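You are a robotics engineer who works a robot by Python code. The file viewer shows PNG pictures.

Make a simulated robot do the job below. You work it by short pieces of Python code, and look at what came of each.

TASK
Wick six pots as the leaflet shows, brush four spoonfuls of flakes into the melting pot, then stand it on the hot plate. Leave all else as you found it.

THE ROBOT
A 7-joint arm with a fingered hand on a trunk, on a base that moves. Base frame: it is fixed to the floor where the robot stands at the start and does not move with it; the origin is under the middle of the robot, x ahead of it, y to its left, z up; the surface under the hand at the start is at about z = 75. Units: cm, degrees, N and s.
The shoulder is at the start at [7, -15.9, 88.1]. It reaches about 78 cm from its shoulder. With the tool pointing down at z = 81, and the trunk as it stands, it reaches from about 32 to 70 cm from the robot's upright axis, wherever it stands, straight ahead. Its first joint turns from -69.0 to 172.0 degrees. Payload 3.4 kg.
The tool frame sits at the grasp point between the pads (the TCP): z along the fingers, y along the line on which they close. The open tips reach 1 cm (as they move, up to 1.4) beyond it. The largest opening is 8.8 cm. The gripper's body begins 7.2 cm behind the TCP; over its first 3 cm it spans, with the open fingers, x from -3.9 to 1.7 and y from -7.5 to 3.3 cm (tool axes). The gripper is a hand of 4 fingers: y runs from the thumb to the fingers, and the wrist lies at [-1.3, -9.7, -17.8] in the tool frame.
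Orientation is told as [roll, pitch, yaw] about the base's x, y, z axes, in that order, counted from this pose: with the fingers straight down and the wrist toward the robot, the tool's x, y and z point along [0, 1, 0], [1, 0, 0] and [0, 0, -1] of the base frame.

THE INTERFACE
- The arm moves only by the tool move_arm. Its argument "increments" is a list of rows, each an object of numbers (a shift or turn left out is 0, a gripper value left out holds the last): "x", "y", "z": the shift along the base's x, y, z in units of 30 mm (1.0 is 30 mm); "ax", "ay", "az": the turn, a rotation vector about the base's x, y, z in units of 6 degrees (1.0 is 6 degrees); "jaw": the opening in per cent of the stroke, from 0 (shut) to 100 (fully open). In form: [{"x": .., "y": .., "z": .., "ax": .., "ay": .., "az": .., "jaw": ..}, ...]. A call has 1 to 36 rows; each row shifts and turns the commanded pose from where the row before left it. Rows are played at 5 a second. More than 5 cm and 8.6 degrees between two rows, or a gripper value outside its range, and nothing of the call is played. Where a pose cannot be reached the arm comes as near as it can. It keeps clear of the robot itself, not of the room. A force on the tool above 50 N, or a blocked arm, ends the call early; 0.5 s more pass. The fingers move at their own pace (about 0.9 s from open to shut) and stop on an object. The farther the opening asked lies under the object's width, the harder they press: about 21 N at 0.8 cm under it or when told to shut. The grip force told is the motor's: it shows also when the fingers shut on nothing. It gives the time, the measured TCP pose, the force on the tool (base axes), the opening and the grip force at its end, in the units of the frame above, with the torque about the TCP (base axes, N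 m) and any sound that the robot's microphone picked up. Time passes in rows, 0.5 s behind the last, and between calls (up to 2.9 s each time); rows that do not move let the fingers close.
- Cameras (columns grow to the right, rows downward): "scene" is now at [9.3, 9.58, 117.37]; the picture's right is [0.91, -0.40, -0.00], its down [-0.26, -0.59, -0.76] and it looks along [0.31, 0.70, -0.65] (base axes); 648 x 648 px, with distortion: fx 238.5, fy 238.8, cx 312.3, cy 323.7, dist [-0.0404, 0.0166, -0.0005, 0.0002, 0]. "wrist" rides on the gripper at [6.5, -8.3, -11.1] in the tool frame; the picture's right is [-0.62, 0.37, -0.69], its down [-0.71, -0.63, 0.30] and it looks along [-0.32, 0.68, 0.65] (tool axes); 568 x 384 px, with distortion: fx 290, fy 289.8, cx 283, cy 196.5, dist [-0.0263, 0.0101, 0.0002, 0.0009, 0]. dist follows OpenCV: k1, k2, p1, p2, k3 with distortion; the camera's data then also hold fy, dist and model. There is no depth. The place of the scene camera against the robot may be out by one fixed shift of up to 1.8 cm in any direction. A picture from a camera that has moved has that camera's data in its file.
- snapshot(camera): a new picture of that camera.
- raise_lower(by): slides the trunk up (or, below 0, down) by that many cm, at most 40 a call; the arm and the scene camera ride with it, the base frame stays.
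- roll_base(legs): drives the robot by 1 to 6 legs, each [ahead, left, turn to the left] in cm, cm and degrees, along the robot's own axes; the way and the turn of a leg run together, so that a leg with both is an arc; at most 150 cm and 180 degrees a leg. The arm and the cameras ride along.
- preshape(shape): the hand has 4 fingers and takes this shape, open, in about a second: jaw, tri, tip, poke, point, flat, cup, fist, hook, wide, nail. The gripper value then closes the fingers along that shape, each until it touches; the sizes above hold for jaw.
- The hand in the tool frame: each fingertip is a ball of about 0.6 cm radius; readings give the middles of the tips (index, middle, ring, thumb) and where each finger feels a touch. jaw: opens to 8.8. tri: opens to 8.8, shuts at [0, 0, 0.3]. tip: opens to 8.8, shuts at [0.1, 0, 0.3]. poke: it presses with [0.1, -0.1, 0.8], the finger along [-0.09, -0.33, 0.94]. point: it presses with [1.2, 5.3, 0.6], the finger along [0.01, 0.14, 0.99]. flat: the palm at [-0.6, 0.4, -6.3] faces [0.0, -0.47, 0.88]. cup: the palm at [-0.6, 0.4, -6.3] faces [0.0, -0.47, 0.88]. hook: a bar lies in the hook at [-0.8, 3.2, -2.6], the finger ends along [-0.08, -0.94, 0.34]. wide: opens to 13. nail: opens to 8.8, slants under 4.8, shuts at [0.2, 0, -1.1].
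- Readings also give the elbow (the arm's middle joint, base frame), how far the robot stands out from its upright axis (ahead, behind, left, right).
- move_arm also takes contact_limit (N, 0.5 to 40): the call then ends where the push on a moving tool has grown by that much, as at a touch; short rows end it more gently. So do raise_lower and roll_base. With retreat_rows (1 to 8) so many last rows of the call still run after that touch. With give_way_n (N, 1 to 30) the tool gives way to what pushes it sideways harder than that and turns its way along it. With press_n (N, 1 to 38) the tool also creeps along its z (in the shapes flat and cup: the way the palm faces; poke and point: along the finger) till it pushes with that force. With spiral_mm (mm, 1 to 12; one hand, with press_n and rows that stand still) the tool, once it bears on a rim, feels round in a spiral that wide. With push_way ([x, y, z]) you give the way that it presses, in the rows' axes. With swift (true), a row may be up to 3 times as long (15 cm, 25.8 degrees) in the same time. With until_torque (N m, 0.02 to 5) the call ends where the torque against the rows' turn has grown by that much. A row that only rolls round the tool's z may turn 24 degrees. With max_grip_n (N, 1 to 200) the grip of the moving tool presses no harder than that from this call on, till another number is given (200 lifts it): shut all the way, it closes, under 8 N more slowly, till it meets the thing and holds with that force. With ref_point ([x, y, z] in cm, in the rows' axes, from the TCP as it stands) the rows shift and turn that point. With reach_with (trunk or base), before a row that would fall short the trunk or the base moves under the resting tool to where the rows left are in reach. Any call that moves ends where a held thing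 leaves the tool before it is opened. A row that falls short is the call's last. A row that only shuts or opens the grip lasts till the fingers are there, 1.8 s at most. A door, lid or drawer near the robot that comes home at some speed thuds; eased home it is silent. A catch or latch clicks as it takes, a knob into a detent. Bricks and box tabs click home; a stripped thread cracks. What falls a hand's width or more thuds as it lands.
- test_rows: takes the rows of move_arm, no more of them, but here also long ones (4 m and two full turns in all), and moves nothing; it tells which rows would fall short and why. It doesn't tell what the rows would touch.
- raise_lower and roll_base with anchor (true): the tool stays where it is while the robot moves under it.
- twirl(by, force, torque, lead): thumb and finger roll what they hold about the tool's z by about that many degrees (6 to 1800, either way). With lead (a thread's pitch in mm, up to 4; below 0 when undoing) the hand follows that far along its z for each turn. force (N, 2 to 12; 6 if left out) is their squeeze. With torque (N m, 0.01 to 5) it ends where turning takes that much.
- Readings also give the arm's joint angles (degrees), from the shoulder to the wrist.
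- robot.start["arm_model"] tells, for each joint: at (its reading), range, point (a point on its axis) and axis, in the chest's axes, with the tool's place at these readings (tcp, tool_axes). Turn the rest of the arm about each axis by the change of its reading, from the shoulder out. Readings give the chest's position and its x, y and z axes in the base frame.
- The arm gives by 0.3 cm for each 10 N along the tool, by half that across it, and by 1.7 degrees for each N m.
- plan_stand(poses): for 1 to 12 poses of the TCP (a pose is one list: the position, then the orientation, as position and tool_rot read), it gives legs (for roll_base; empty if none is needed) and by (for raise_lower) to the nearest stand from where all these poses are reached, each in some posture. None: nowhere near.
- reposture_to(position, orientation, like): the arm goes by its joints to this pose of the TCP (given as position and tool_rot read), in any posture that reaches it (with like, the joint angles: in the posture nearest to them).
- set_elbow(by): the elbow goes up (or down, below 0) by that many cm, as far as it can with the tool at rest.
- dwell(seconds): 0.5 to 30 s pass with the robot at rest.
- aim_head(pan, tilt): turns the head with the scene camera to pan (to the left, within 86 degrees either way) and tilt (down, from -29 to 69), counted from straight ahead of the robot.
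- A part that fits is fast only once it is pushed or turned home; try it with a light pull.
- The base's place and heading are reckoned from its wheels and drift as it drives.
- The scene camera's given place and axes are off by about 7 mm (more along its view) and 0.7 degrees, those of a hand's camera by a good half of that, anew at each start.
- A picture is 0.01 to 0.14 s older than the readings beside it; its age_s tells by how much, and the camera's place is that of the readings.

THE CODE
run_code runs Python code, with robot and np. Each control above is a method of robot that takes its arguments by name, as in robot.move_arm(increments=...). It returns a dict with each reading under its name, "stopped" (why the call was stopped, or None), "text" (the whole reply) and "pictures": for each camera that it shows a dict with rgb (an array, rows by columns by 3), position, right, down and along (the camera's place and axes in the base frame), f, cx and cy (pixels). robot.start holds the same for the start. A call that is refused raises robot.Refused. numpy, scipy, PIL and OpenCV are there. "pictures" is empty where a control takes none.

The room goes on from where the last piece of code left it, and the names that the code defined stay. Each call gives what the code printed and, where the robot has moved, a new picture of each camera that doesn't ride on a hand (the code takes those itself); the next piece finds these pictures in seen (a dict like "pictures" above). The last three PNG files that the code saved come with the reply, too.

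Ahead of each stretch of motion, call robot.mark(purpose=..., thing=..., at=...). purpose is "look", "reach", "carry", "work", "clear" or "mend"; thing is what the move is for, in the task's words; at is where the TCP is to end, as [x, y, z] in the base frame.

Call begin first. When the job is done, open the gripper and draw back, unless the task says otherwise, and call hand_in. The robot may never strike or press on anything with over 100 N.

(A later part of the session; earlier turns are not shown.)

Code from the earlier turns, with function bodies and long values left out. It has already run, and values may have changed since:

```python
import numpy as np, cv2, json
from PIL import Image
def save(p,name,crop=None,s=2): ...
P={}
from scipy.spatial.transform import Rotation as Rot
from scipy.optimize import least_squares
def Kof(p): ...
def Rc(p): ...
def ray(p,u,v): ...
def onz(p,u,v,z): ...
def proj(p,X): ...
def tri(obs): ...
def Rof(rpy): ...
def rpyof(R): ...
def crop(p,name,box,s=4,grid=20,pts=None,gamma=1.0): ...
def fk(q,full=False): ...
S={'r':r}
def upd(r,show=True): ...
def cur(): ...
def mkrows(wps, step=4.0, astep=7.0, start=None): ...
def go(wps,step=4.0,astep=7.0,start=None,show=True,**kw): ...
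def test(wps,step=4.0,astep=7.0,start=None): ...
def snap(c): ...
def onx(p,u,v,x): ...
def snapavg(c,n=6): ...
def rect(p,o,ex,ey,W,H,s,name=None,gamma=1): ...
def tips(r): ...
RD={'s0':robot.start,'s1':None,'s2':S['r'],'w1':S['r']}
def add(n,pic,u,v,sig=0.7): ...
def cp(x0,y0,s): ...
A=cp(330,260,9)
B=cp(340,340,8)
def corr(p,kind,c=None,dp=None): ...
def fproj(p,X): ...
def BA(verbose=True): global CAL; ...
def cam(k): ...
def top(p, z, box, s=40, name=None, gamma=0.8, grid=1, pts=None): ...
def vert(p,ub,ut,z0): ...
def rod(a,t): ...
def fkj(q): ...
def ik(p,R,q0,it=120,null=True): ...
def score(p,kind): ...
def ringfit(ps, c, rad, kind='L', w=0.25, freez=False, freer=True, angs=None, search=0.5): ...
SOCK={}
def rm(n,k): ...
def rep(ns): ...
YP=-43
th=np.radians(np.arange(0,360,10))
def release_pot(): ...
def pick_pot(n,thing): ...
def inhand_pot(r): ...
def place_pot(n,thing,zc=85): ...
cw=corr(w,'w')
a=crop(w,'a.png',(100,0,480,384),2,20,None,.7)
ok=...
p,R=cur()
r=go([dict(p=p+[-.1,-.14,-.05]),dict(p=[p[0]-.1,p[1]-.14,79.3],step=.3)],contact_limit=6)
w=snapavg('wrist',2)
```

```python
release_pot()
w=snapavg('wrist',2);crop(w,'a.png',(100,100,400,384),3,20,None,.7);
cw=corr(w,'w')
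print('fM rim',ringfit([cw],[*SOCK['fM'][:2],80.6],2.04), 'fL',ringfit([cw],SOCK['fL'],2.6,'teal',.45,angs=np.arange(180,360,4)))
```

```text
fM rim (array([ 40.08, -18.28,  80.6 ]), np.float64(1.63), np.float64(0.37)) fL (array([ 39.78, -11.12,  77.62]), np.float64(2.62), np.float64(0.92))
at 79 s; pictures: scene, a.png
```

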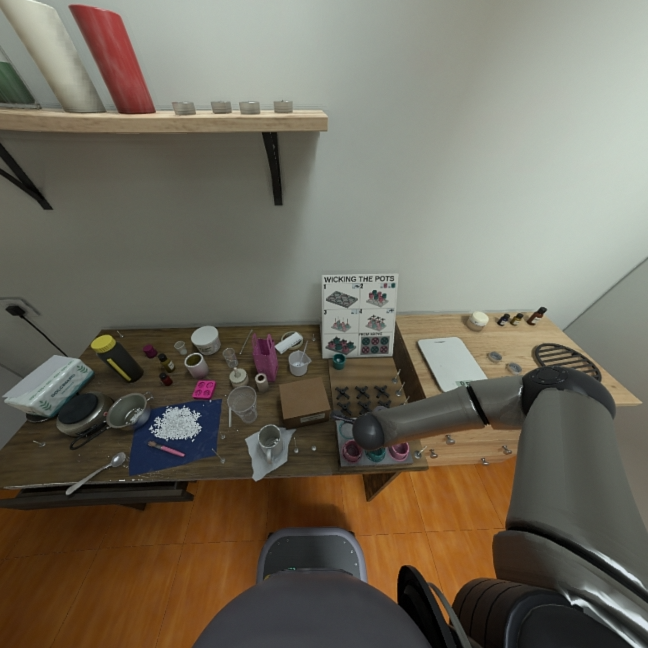

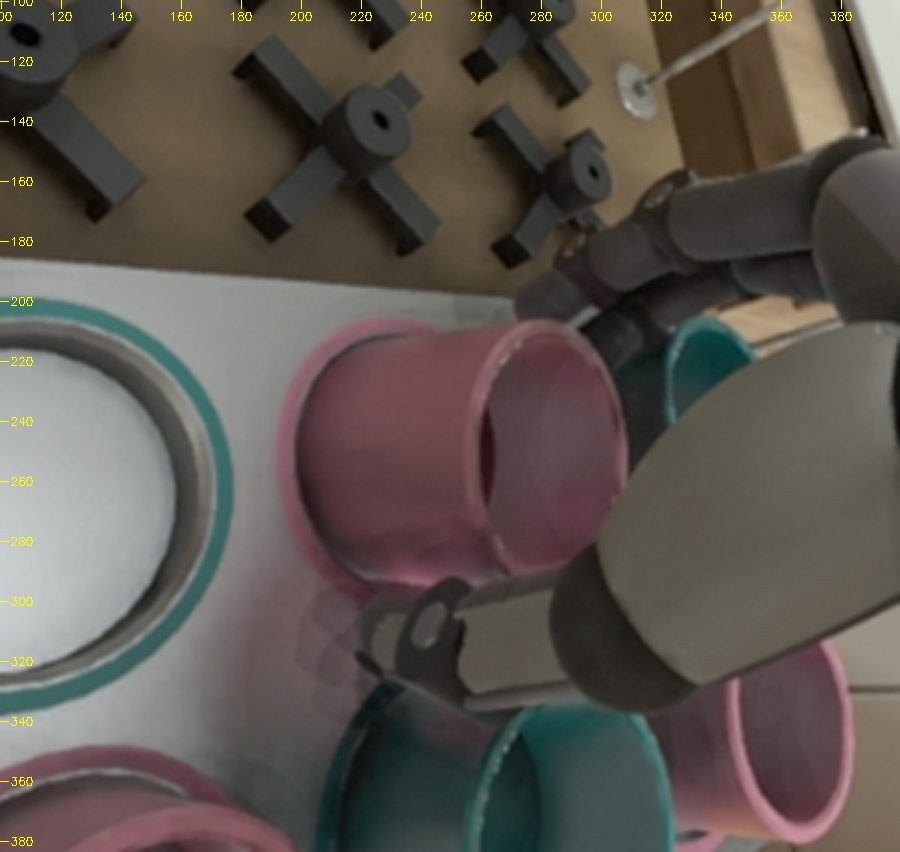

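```python
def circ3(p,uv,c0,n0,rad,pri=None):
    rays=[ray(p,*q) for q in uv]
    def f(x):
        c=x[:3];n=np.array([x[3],x[4],1]);n/=np.linalg.norm(n)
        out=[np.linalg.norm(o+d*((c-o)@n)/(d@n)-c)-rad for o,d in rays]
        if pri: out.append((c[2]-pri[0])*pri[1])
        return out
    s=least_squares(f,[*c0,*n0]);n=np.array([s.x[3],s.x[4],1]);return s.x[:3],n/np.linalg.norm(n),np.std(s.fun)
Q=cp(100,100,3)
uv=[Q(*a) for a in [(540,326),(575,336),(600,368),(618,420),(623,470),(612,520),(510,572),(488,535),(475,480),(473,425),(482,375),(505,338)]]
c,n,e=circ3(cw,uv,[39.5,-18,81],[-.1,-.1],2.04,(81.0,.05));print(c,n,e,np.degrees(np.arccos(n[2])),'bottom',c-3.95*n)
def cyl(c,n,r,hs):
    a=np.cross(n,[1,0,0]);a/=np.linalg.norm(a);b=np.cross(n,a);return np.vstack([c-h*n+r*(np.outer(np.cos(th),a)+np.outer(np.sin(th),b)) for h in hs])
crop(w,'a.png',(170,180,340,330),6,20,fproj(cw,cyl(c,n,2.18,[0,3.9])),.7);
```

```text
[ 39.41 -17.46  81.18] [-0.15 -0.17  0.97] 0.03337352355176045 12.894656112202577 bottom [ 40.   -16.8   77.33]
at 79 s; pictures: a.png
```

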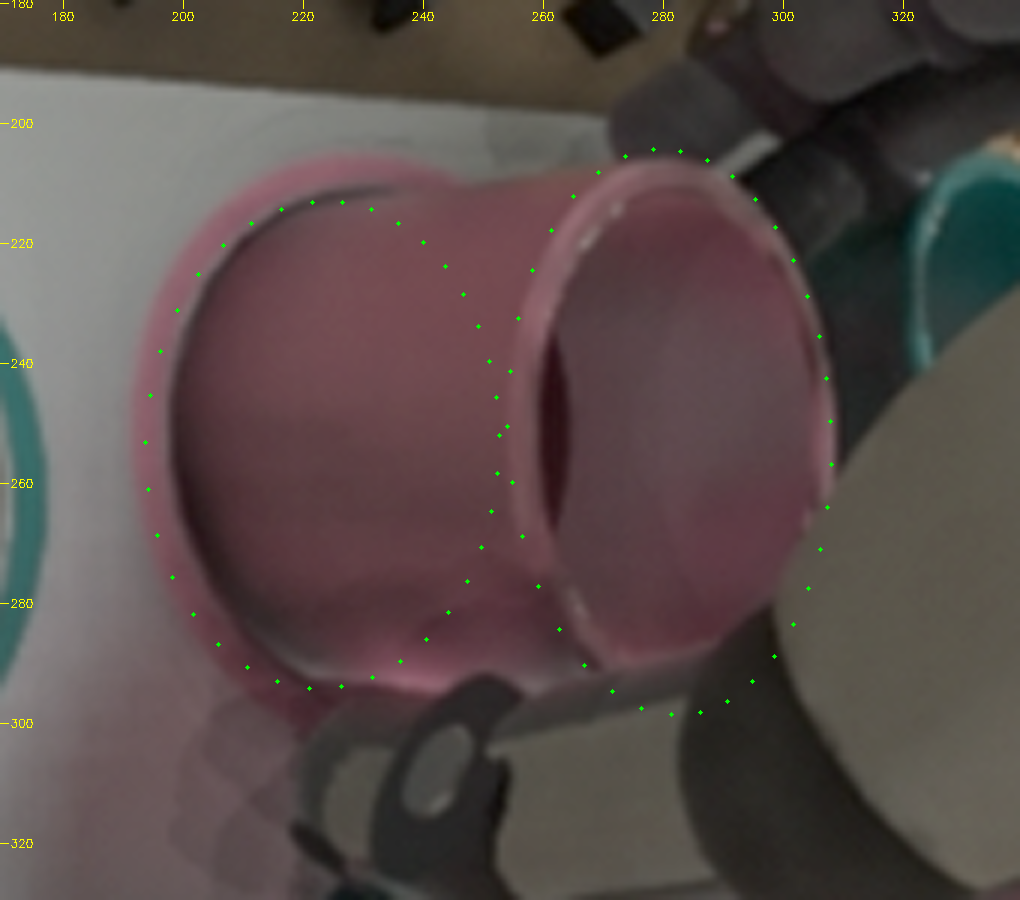

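```python
robot.mark(purpose="mend", thing="pink pot", at=[39.94,-17.55,79.9])
r=upd(robot.move_arm(increments=[dict(jaw=0)],max_grip_n=8))
p,R=cur()
Rt=Rot.from_rotvec(np.array([-.75,.66,0])*11,degrees=True).as_matrix()@R
r=go([dict(p=p+[0,0,.5]),dict(p=[39.94,-17.55,81.0],R=Rt,n=3)])
w=snapavg('wrist',2);cw=corr(w,'w')
cc=np.array([39.94,-17.38,81.95])
crop(w,'a.png',(170,180,340,330),6,20,fproj(cw,cyl(cc,np.array([0,0,1.]),2.18,[0,3.9])),.7);
print(ringfit([cw],SOCK['fL'],2.6,'teal',.45,angs=np.arange(180,360,4)))
```

```text
stopped: None | t=80.5 position=[39.71, -17.73, 79.85] tool_rot=[0.1, 0.1, -43.2] wrist_force=[0.7, 0.6, 0.8] torque=[0.01, 0.0, 0.03] gripper_width=3.7 finger_force=5.6
    mean force: [0.28, -0.04, 0.1]
    touch: [[0.67, 1.99, 0.32], [-0.52, 1.81, 0.3], -, [-0.05, -2.27, 0.22]]
    joint angles: [90.7, 44.5, 43.4, 122.5, 33.7, 79.7, -37.3]
    elbow: [28.24, -34.42, 116.65]
    joints allow a turn about the tool's z of: [260.0, -270.0]
stopped: None | t=81.9 position=[40.15, -17.48, 80.92] tool_rot=[-10.8, -0.5, -43.1] wrist_force=[-0.6, 0.6, -0.7] torque=[-0.02, 0.0, -0.01] gripper_width=3.5 finger_force=7.9
    touch: [[0.68, 1.92, 0.37], [-0.57, 1.78, 0.23], -, [-0.03, -2.21, 0.25]]
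    joint angles: [92.5, 37.7, 45.5, 117.9, 46.6, 85.2, -45.1]
    elbow: [30.33, -31.36, 117.48]
    joints allow a turn about the tool's z of: [260.0, -270.0]
(array([ 39.77, -11.29,  77.62]), np.float64(2.63), np.float64(0.93))
at 82 s; pictures: scene, a.png
```

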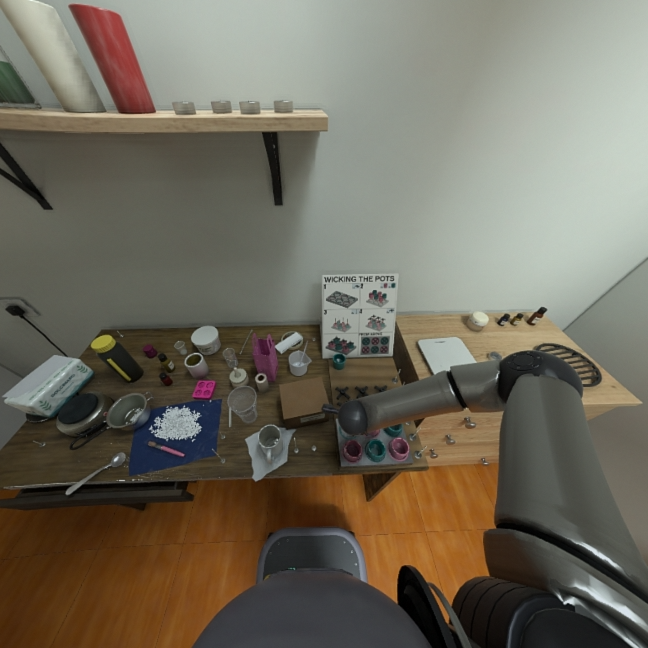

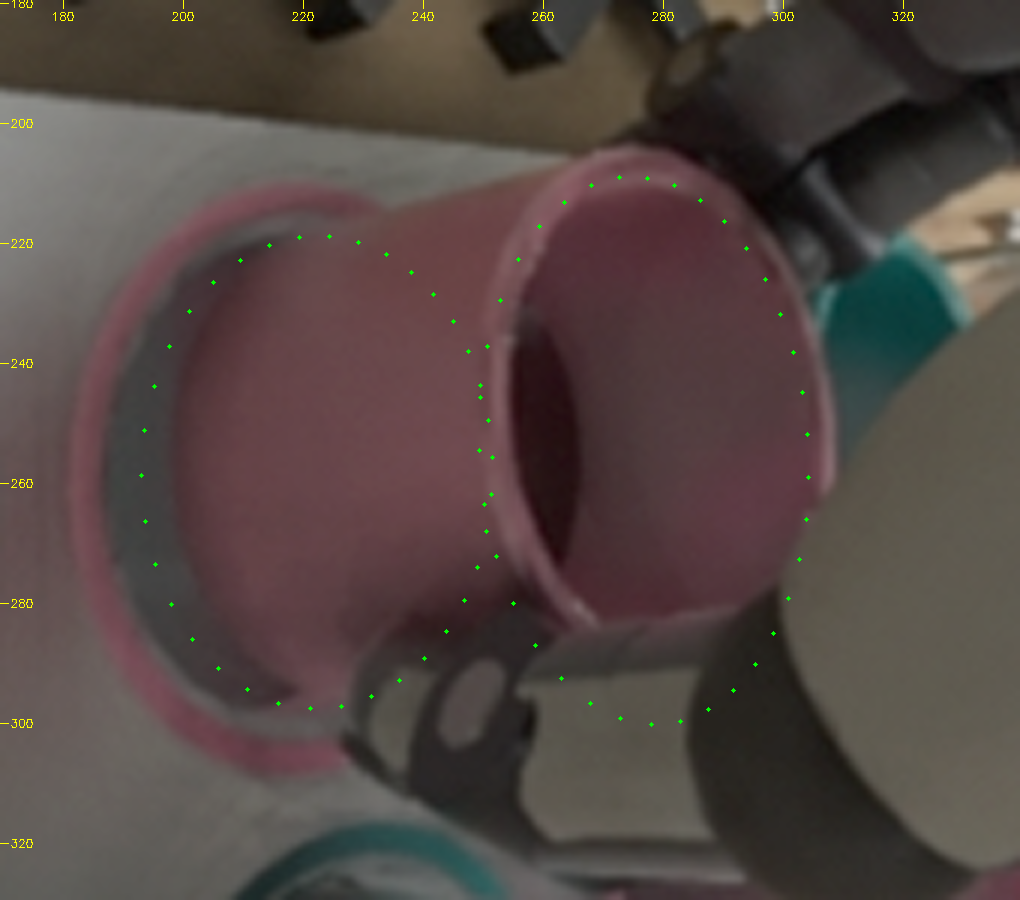

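```python
c4=cam('w4')
def potfit(p,uvr,uvb,c0,h=None):
    R1=[ray(p,*q) for q in uvr];R2=[ray(p,*q) for q in uvb]
    def f(x):
        c=x[:3];n=np.array([x[3],x[4],1]);n/=np.linalg.norm(n);hh=h if h else x[5];b=c-hh*n
        return [np.linalg.norm(o+d*((c-o)@n)/(d@n)-c)-2.06 for o,d in R1]+[np.linalg.norm(o+d*((b-o)@n)/(d@n)-b)-2.2 for o,d in R2]+[(x[5]-3.7)*.01]
    s=least_squares(f,[*c0,0,0,3.7]);n=np.array([s.x[3],s.x[4],1]);return s.x[:3],n/np.linalg.norm(n),s.x[5],np.std(s.fun)
Q=cp(140,130,5)
print('ref w5',potfit(cam('w5'),[Q(*a) for a in [(668,381),(740,400),(800,462),(835,545),(842,620),(625,745),(565,665),(537,560),(550,460),(600,398)]],[Q(*a) for a in [(310,640),(325,560),(365,495),(322,730),(370,800),(420,838)]],[33.7,-11.5,84.3]))
Q=cp(170,180,6)
uvr=[Q(*a) for a in [(640,158),(700,172),(760,235),(805,320),(826,410),(828,470),(585,612),(535,540),(503,450),(500,350),(522,260),(570,188)]]
uvb=[Q(*a) for a in [(175,440),(185,350),(220,280),(185,560),(235,655),(290,690)]]
c,n,h,e=potfit(cw,uvr,uvb,[40,-17.5,82]);print(c,n,h,e,c-3.95*n)
```

```text
ref w5 (array([ 33.87, -11.7 ,  84.18]), array([0.02, 0.  , 1.  ]), np.float64(3.8844970053504264), np.float64(0.03399326820426887))
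[ 40.2  -17.25  82.25] [0.06 0.03 1.  ] 3.7442370424945484 0.03126515715734027 [ 39.96 -17.36  78.31]
at 82 s; pictures: none, as the robot has not moved
```

```python
p,R=cur()
Rt=Rot.from_rotvec(np.array([.03,-.06,0])).as_matrix()@R
robot.mark(purpose="mend", thing="pink pot", at=[39.96,-17.65,79.5])
r=go([dict(p=[39.97,-17.64,80.7],R=Rt,n=2),dict(p=[39.97,-17.64,79.0],step=.3)],contact_limit=6)
w=snapavg('wrist',2);crop(w,'a.png',(100,100,400,384),3,20,None,.7);
```

```text
stopped: stopped in row 7: the force on the tool changed by as much as was asked; the commanded pose now lies on the row's line, as far along as the tool got | t=83.8 position=[39.82, -17.51, 80.35] tool_rot=[-7.2, -1.7, -43.2] wrist_force=[-0.4, 0.9, 1.5] torque=[0.01, 0.01, -0.01] gripper_width=3.57 finger_force=8.2
    touch: [[0.73, 1.93, 0.35], [-0.51, 1.72, 0.39], -, [-0.01, -2.32, 0.25]]
    joint angles: [91.4, 38.5, 44.1, 119.2, 41.5, 84.3, -40.6]
    elbow: [30.05, -31.64, 117.22]
    joints allow a turn about the tool's z of: [260.0, -270.0]
    stopped in row 7: the force on the tool changed by as much as was asked; the commanded pose now lies on the row's line, as far along as the tool got
at 84 s; pictures: scene, a.png
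```

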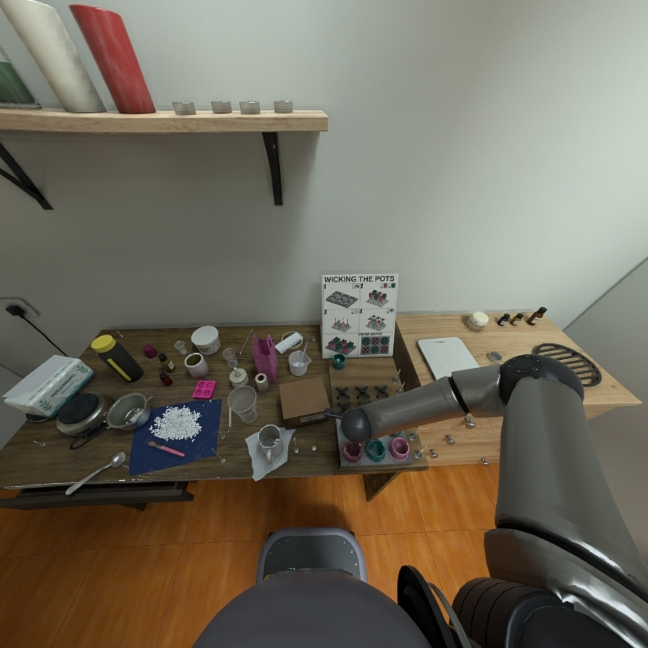

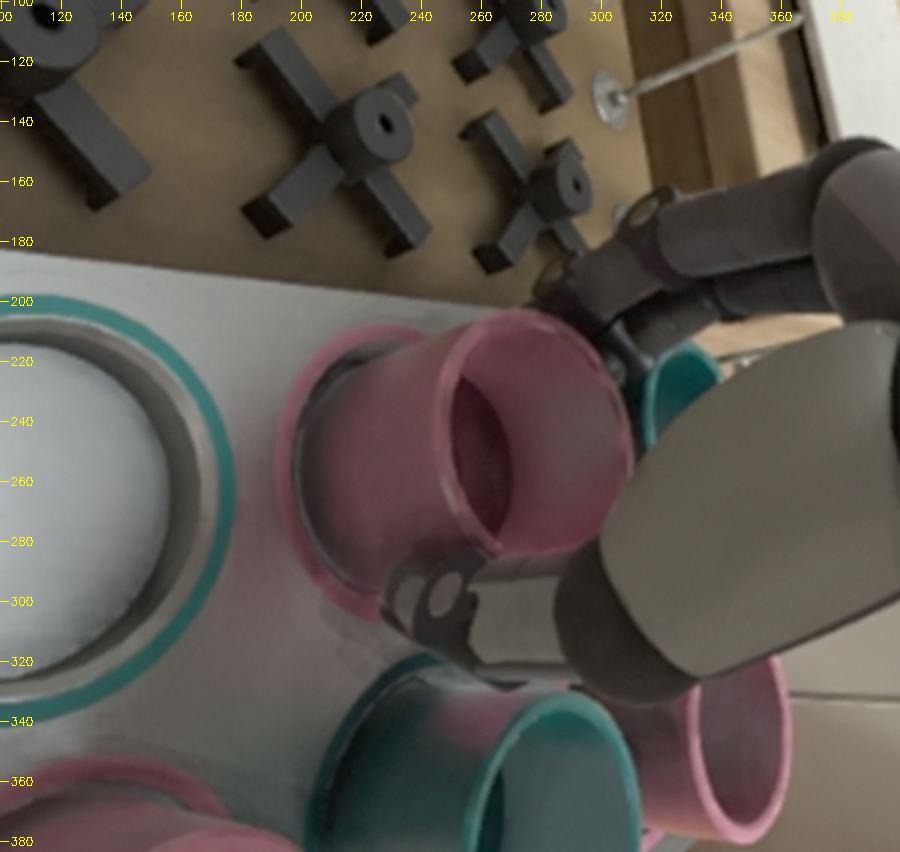

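```python
w=snapavg('wrist',5);cw=corr(w,'w')
print('fL',ringfit([cw],SOCK['fL'],2.6,'teal',.45,angs=np.arange(180,360,4)),'fM',ringfit([cw],SOCK['fM'],2.6,'pink',.3,angs=np.arange(20,170,3),freer=False,search=.3))
crop(w,'a.png',(180,190,330,320),7,10,None,.6);
top(cw,77.62,(36,44,-21,-13),110,'b.png',.6,pts=[[39.94,-17.42,2.62],[39.94,-17.42,2.3]]);
```

```text
fL (array([ 39.83, -11.21,  77.62]), np.float64(2.62), np.float64(0.94)) fM (array([ 39.98, -17.43,  77.62]), 2.6, np.float64(0.72))
at 84 s; pictures: a.png, b.png
```

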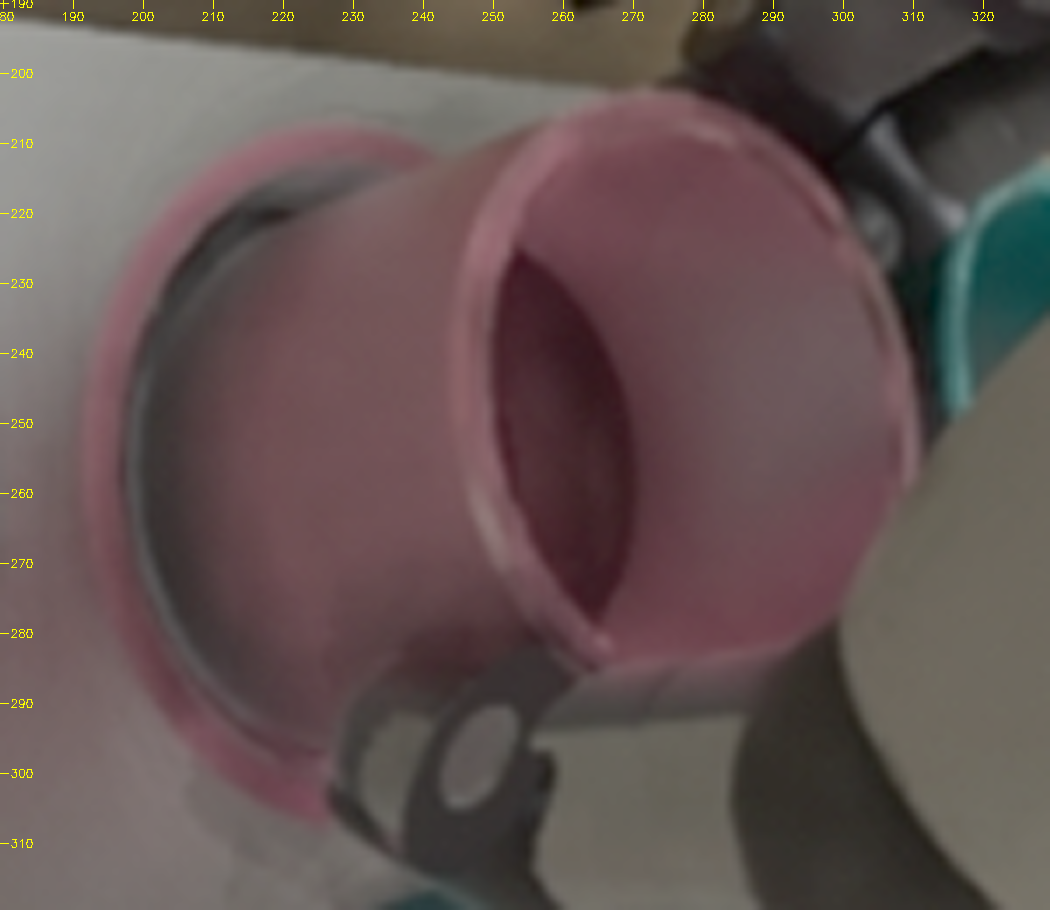

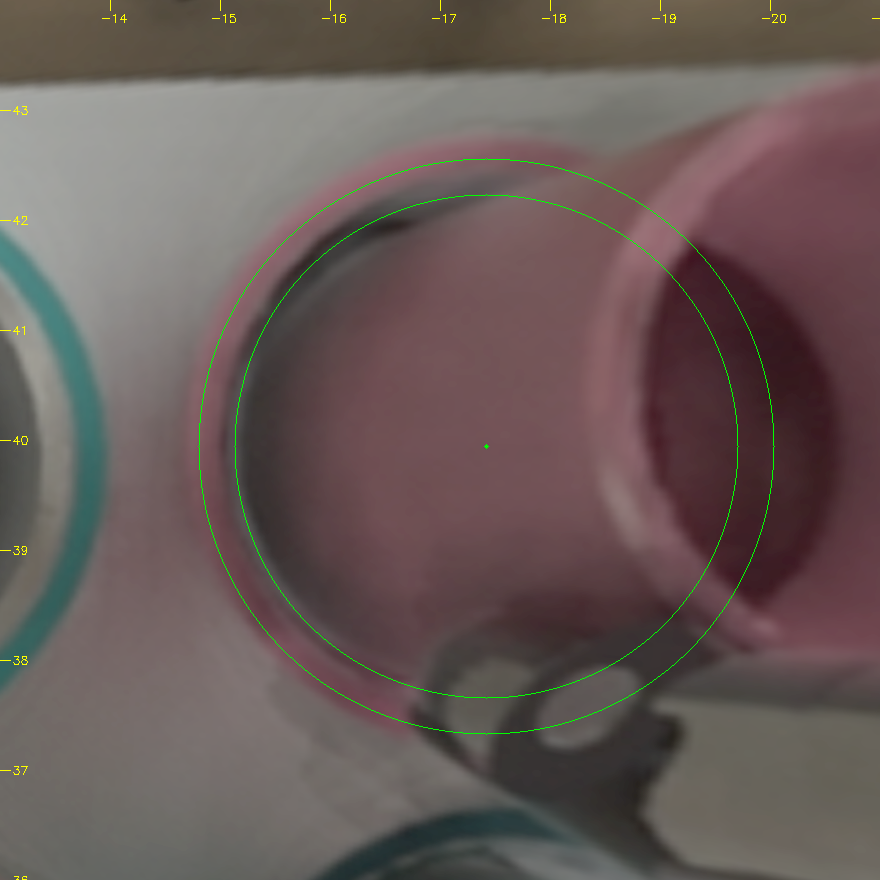

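```python
Q=cp(180,190,7)
uvr=[Q(*a) for a in [(650,101),(720,122),(790,175),(850,255),(895,360),(910,450),(600,650),(530,595),(487,510),(468,380),(487,250),(540,155),(595,113)]]
uvb=[Q(*a) for a in [(135,450),(147,360),(190,280),(260,230),(145,560),(190,670),(260,740)]]
c,n,h,e=potfit(cw,uvr,uvb,[40,-17.5,81.5],3.85);print(c,n,h,e,c-3.95*n)
print(circ3(cw,uvr,[40,-17.5,81.5],[0,0],2.06))
```

```text
[ 40.01 -17.05  81.41] [0.05 0.11 0.99] 3.7 0.03658261198254031 [ 39.83 -17.47  77.49]
(array([ 40.  , -16.99,  81.47]), array([0.07, 0.1 , 0.99]), np.float64(0.036464083529676734))
at 84 s; pictures: none, as the robot has not moved
```

```python
p,R=cur()
Rt=Rot.from_rotvec(np.array([.11,-.05,0])).as_matrix()@R
r=go([dict(p=p+[0,0,.4],jaw=0),dict(p=[39.83,-17.78,80.75],R=Rt,n=2)],max_grip_n=14)
w=snapavg('wrist',5);cw=corr(w,'w')
print('fL',ringfit([cw],SOCK['fL'],2.6,'teal',.45,angs=np.arange(180,360,4)),'fM',ringfit([cw],SOCK['fM'],2.6,'pink',.3,angs=np.arange(20,170,3),freer=False,search=.3))
crop(w,'a.png',(180,190,330,320),7,10,None,.6);
```

```text
stopped: None | t=85.0 position=[39.66, -17.94, 80.6] tool_rot=[-0.9, 0.5, -43.2] wrist_force=[0.5, 0.3, -0.5] torque=[-0.02, 0.02, -0.01] gripper_width=3.37 finger_force=14.3
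    touch: [[0.71, 1.91, 0.41], [-0.6, 1.74, 0.37], -, [0.02, -2.33, 0.18]]
    joint angles: [92.9, 44.3, 42.6, 123.0, 36.2, 79.5, -38.3]
    elbow: [28.78, -34.0, 117.53]
    joints allow a turn about the tool's z of: [260.0, -270.0]
fL (array([ 39.69, -11.06,  77.62]), np.float64(2.62), np.float64(0.93)) fM (array([ 39.83, -17.27,  77.62]), 2.6, np.float64(0.88))
at 85 s; pictures: scene, a.png
```

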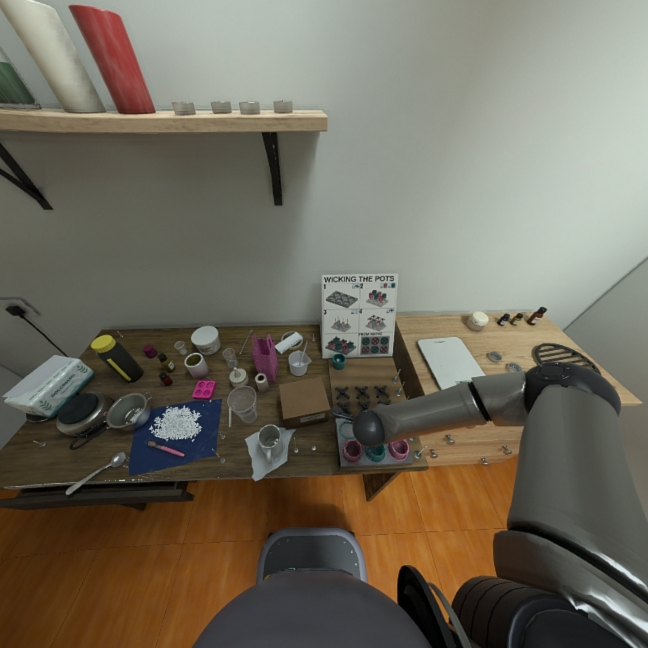

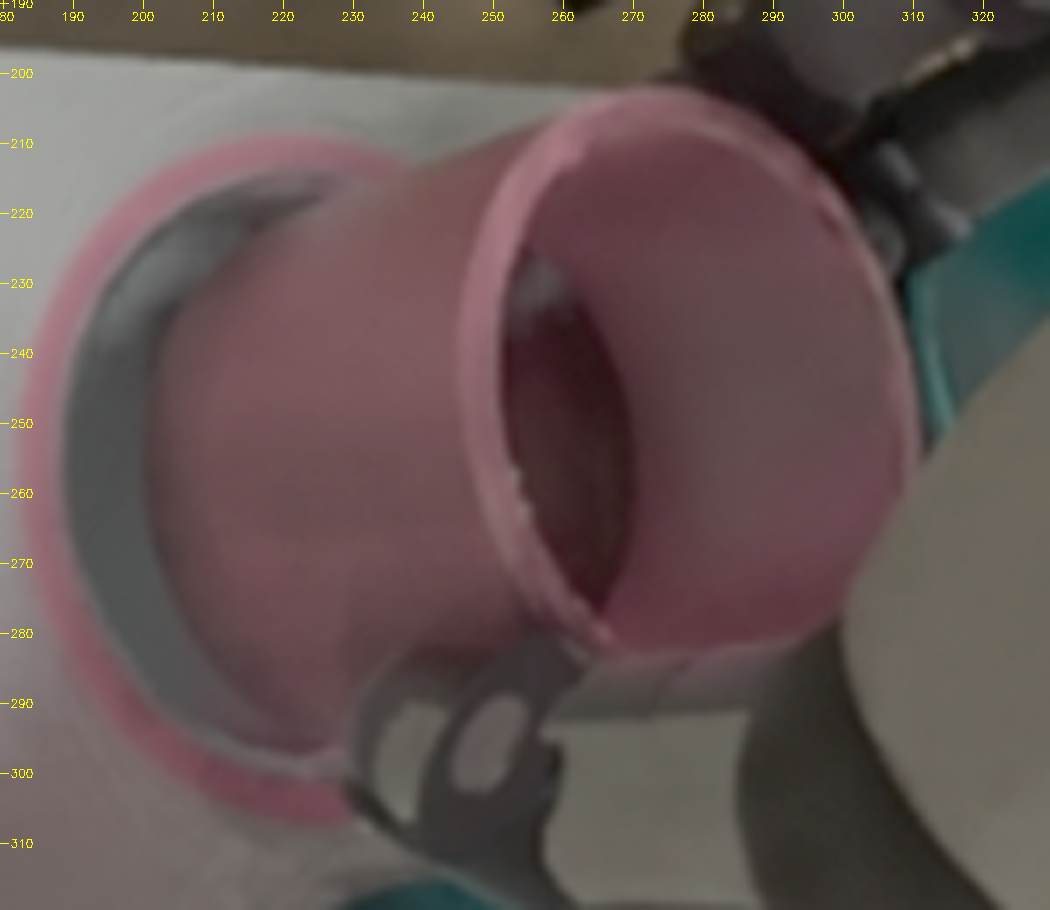

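```python
uvr=[Q(*a) for a in [(655,98),(720,118),(790,170),(850,252),(895,355),(910,450),(603,642),(535,590),(493,505),(475,375),(493,248),(545,153),(598,110)]]
uvb=[Q(*a) for a in [(147,450),(157,360),(195,285),(255,232),(155,560),(195,665),(260,735),(310,752)]]
c,n,h,e=potfit(cw,uvr,uvb,[40,-17.5,81.5],3.85);print(c,n,h,e,c-3.85*n)
p,R=cur();print('tool frame',R.T@(c-p),R.T@(c-3.85*n-p))
```

```text
[ 39.68 -17.53  81.77] [0.01 0.   1.  ] 3.7 0.041811642411651966 [ 39.65 -17.53  77.92]
tool frame [ 0.29 -0.28 -1.17] [ 0.34 -0.26  2.68]
at 85 s; pictures: none, as the robot has not moved
```

```python
r=go([dict(p=p+[.16,.26,0],n=2),dict(p=[p[0]+.16,p[1]+.26,79.0],step=.3)],contact_limit=7)
w=snapavg('wrist',3);crop(w,'a.png',(180,190,330,320),6,10,None,.6);
```

```text
stopped: stopped in row 8: the force on the tool changed by as much as was asked; the commanded pose now lies on the row's line, as far along as the tool got | t=87.4 position=[39.98, -17.48, 79.55] tool_rot=[-0.9, 0.6, -43.3] wrist_force=[-0.9, -0.6, 1.0] torque=[0.0, 0.04, 0.01] gripper_width=3.35 finger_force=14.2
    touch: [[0.72, 2.0, 0.21], [-0.57, 1.8, 0.33], -, [-0.03, -2.31, 0.33]]
    joint angles: [91.2, 42.5, 42.6, 120.7, 35.9, 78.5, -37.4]
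    elbow: [29.14, -33.48, 116.97]
    joints allow a turn about the tool's z of: [260.0, -270.0]
    stopped in row 8: the force on the tool changed by as much as was asked; the commanded pose now lies on the row's line, as far along as the tool got
at 87 s; pictures: scene, a.png
```

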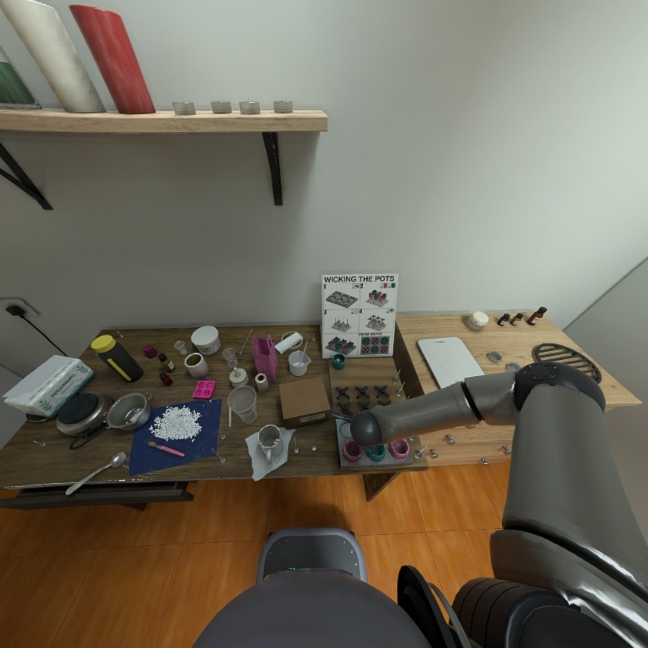

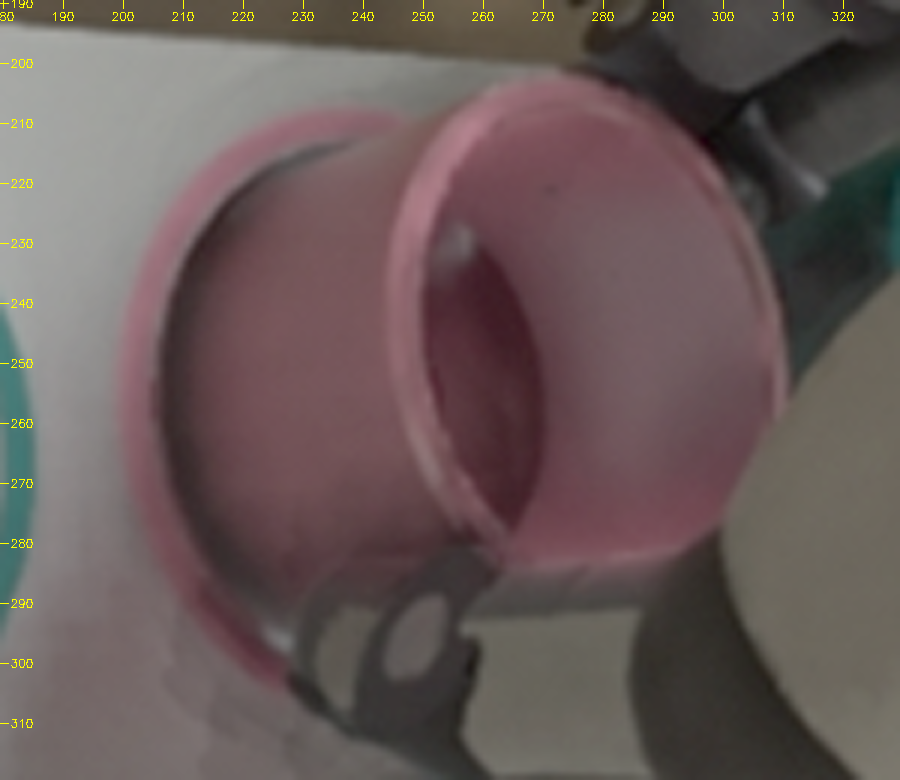

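```python
release_pot()
w=snapavg('wrist',2);cw=corr(w,'w');print('fM rim',ringfit([cw],[*SOCK['fM'][:2],80.6],2.04))
OFF=np.array([-.03,-.25])
ok=pick_pot('BL','teal pot')
if ok:
    p,R=cur();t=SOCK['fL'][:2]-inhand_pot(S['r'])-[.05,.08];zc=84.5
    robot.mark(purpose="carry", thing="teal pot", at=[float(t[0]),float(t[1]),79.65])
    d=t-p[:2];d/=np.linalg.norm(d)
    r=go([dict(p=[p[0],p[1],zc-3],R=[0,0,YP],step=1.6),dict(p=[*(p[:2]+.5*d),zc-1]),dict(p=[*(p[:2]+3*d),zc]),dict(p=[*(t-3*d),zc]),dict(p=[*(t-.4*d),zc-.7]),dict(p=[*t,zc-2]),dict(p=[*t,81.2],step=1.5)],max_grip_n=14)
    w=snapavg('wrist',4);cw=corr(w,'w');crop(w,'a.png',(170,190,330,320),7,10,None,.6)
    print('fL',ringfit([cw],SOCK['fL'],2.6,'teal',.3,angs=np.arange(20,170,3),freer=False,search=.3))
```

```text
fM rim (array([ 40.14, -17.27,  80.6 ]), np.float64(2.0), np.float64(0.5))
stopped: None | t=92.6 position=[62.85, -10.63, 79.12] tool_rot=[-0.2, -0.2, -42.9] wrist_force=[0.8, 0.1, 0.1] torque=[0.0, -0.01, -0.01] gripper_width=5.64 finger_force=0.2
    joint angles: [81.7, 10.9, 55.0, 54.3, 62.0, 60.0, -71.9]
    elbow: [34.6, -18.78, 112.68]
    joints allow a turn about the tool's z of: [20.0, -60.0]
stopped: None | t=94.0 position=[62.82, -10.62, 79.12] tool_rot=[-0.2, -0.2, -42.9] wrist_force=[0.3, -0.1, 0.9] torque=[0.0, -0.04, 0.0] gripper_width=3.72 finger_force=5.4
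    mean force: [0.04, -0.36, 0.2]
    touch: [[0.69, 1.91, 0.31], [-0.45, 1.73, 0.31], -, [0.04, -2.44, 0.19]]
    joint angles: [81.7, 10.9, 55.0, 54.3, 62.0, 60.0, -71.8]
    elbow: [34.6, -18.78, 112.68]
    joints allow a turn about the tool's z of: [20.0, -60.0]
[[0.69, 1.91, 0.31], [-0.45, 1.73, 0.31], None, [0.04, -2.44, 0.19]]
stopped: None | t=96.9 position=[39.88, -11.58, 81.11] tool_rot=[0.2, 0.5, -43.2] wrist_force=[-0.4, 0.3, -0.3] torque=[0.01, 0.0, 0.0] gripper_width=3.48 finger_force=13.5
    touch: [[0.79, 1.82, 0.3], [-0.63, 1.71, 0.27], -, [-0.05, -2.45, 0.17]]
    joint angles: [90.6, 30.8, 45.4, 119.3, 42.3, 82.5, -30.6]
    elbow: [32.27, -28.43, 118.11]
    joints allow a turn about the tool's z of: [250.0, -280.0]
fL (array([ 39.7 , -11.23,  77.62]), 2.6, np.float64(0.82))
at 97 s; pictures: scene, a.png
```

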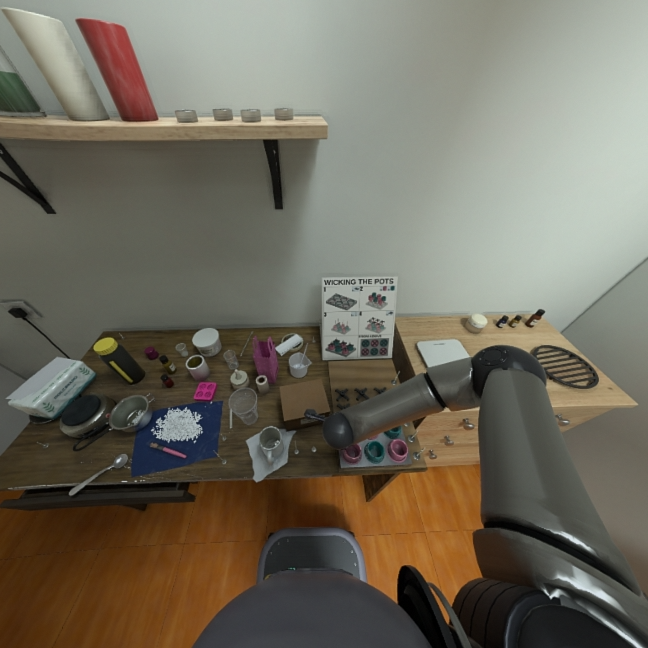

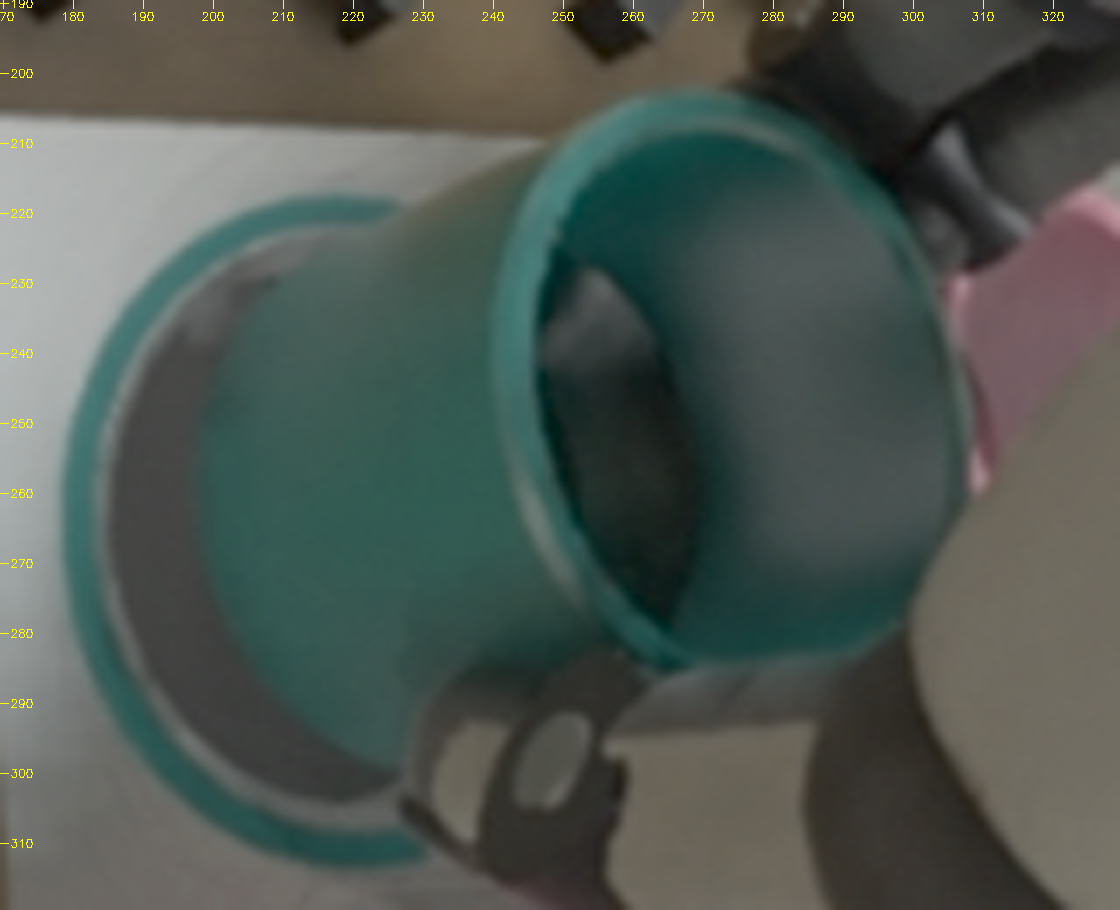

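```python
Q=cp(170,190,7)
uvr=[Q(*a) for a in [(695,102),(770,122),(840,175),(905,255),(950,360),(965,460),(660,650),(590,600),(535,505),(513,380),(530,250),(580,160),(635,115)]]
uvb=[Q(*a) for a in [(198,470),(208,385),(240,305),(205,570),(240,660),(305,735),(380,768)]]
c,n,h,e=potfit(cw,uvr,uvb,[40,-11.5,82],3.85);b=c-3.85*n;print(c,n,h,e,b)
p,R=cur();print('tool frame',R.T@(c-p),R.T@(b-p))
```

```text
[ 39.84 -11.28  82.35] [0.02 0.01 1.  ] 3.7 0.03352520313198391 [ 39.75 -11.31  78.5 ]
tool frame [ 0.19 -0.25 -1.24] [ 0.1  -0.25  2.61]
at 97 s; pictures: none, as the robot has not moved
```

```python
t=p[:2]+[-.07,.06]
r=go([dict(p=[*t,80.8],n=1),dict(p=[*t,79.0],step=.35)],contact_limit=7)
if r['position'][2]<79.8:
    release_pot()
w=snapavg('wrist',3);crop(w,'a.png',(100,100,400,384),3,20,None,.7);cw=corr(w,'w')
print(ringfit([cw],[*SOCK['fL'][:2],80.6],2.04))
```

```text
stopped: stopped in row 7: the force on the tool changed by as much as was asked; the commanded pose now lies on the row's line, as far along as the tool got | t=99.2 position=[39.84, -11.5, 79.5] tool_rot=[0.2, 0.3, -43.2] wrist_force=[-0.4, -0.6, 2.5] torque=[-0.01, -0.01, 0.03] gripper_width=3.5 finger_force=14.0
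    touch: [[0.73, 1.82, 0.23], [-0.61, 1.73, 0.26], -, [0.02, -2.39, 0.19]]
    joint angles: [88.1, 29.1, 44.6, 116.6, 40.8, 81.4, -29.4]
    elbow: [32.52, -27.81, 117.03]
    joints allow a turn about the tool's z of: [260.0, -280.0]
    stopped in row 7: the force on the tool changed by as much as was asked; the commanded pose now lies on the row's line, as far along as the tool got
(array([ 39.83, -11.29,  80.6 ]), np.float64(2.11), np.float64(0.37))
at 100 s; pictures: scene, a.png
```

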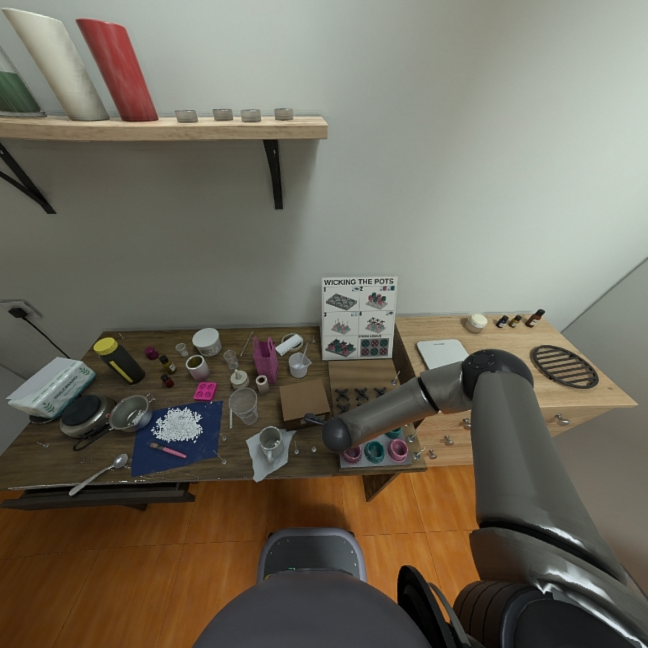

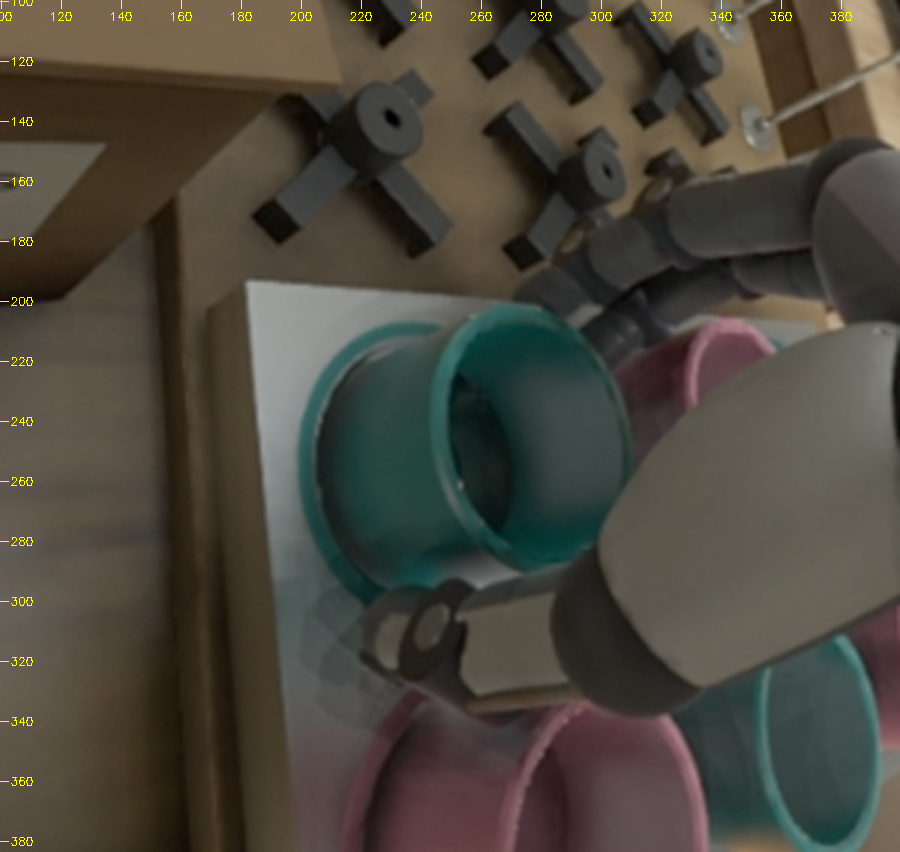

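```python
c2=cam('s2')
for n,b_,t_ in [('4',(881,157),None),('5',(967,314),(1101,150)),('6',(1064,493),(1217,336))]:
    print(n,onz(c2,*B(*b_),76.55), onz(c2,*B(*t_),82.9) if t_ else onz(c2,*A(1212,706),82.9))
Q=cp(100,0,3);print('w8 4',onz(cam('w8'),*Q(524,455),76.55),onz(cam('w8'),*Q(722,336),82.9),'3',onz(cam('w8'),*Q(497,307),76.55))
Q=cp(100,0,2);print('w9 6 tip',onz(cam('w9'),*Q(619,737),82.9))
WK={1:[56.2,-28.76],2:[51.6,-28.9],3:[47.05,-29.04],4:[42.5,-29.17],5:[37.95,-29.3],6:[33.4,-29.43]}
p,R=cur()
robot.mark(purpose="clear", thing="pot", at=[float(p[0]),float(p[1]),86])
test([dict(p=[p[0],p[1],85]),dict(p=[33.4,-29.43,85]),dict(p=[33.4,-29.43,82.2])])
r=go([dict(p=[p[0],p[1],82.5],R=[0,0,YP],step=1.6),dict(p=[38.5,-14,86]),dict(p=[34,-27,86.5])])
robot.mark(purpose="reach", thing="wick", at=[33.4,-29.4,82.3])
r=upd(robot.preshape(shape='tip'));print(r['fingertips'])
w=snapavg('wrist',3);crop(w,'a.png',(0,0,568,384),2.5,20,None,.7);P['w11']=w;RD['w11']=r
```

```text
4 [ 42.27 -28.98  76.55] [ 42.42 -29.18  82.9 ]
5 [ 37.64 -29.14  76.55] [ 37.75 -29.29  82.9 ]
6 [ 33.04 -29.28  76.55] [ 33.17 -29.35  82.9 ]
w8 4 [ 42.4  -29.22  76.55] [ 42.55 -29.48  82.9 ] 3 [ 47.03 -29.1   76.55]
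w9 6 tip [ 33.21 -29.52  82.9 ]
8 every row is in reach
fingertips at the last pose, as now bent (base frame): [[36.5, -31.1, 81.8], [35.5, -32.2, 81.8], [31.7, -30.6, 86.9], [31.0, -27.2, 81.9]]
stopped: None | t=102.6 position=[33.97, -27.01, 86.49] tool_rot=[0.1, -0.2, -43.1] wrist_force=[0.3, -0.3, 0.0] torque=[-0.01, 0.03, -0.01] gripper_width=5.36 finger_force=0.0
    joint angles: [121.4, 75.8, 17.1, 140.6, 24.1, 77.0, -54.2]
    elbow: [14.87, -42.29, 121.07]
    joints allow a turn about the tool's z of: [280.0, -10.0]
stopped: None | t=103.5 position=[34.06, -27.0, 86.48] tool_rot=[0.2, -0.4, -43.3] wrist_force=[-0.1, -0.1, -1.0] torque=[0.0, 0.04, 0.01] gripper_width=8.3 finger_force=0.0
    joint angles: [121.4, 75.7, 17.3, 140.6, 24.3, 77.2, -54.2]
    elbow: [15.0, -43.0, 121.15]
[[0.03, 4.96, 0.15], [-0.79, -0.31, -3.74], [-2.08, -0.55, -4.6], [-0.01, -5.0, 0.14]]
at 103 s; pictures: scene, a.png
```

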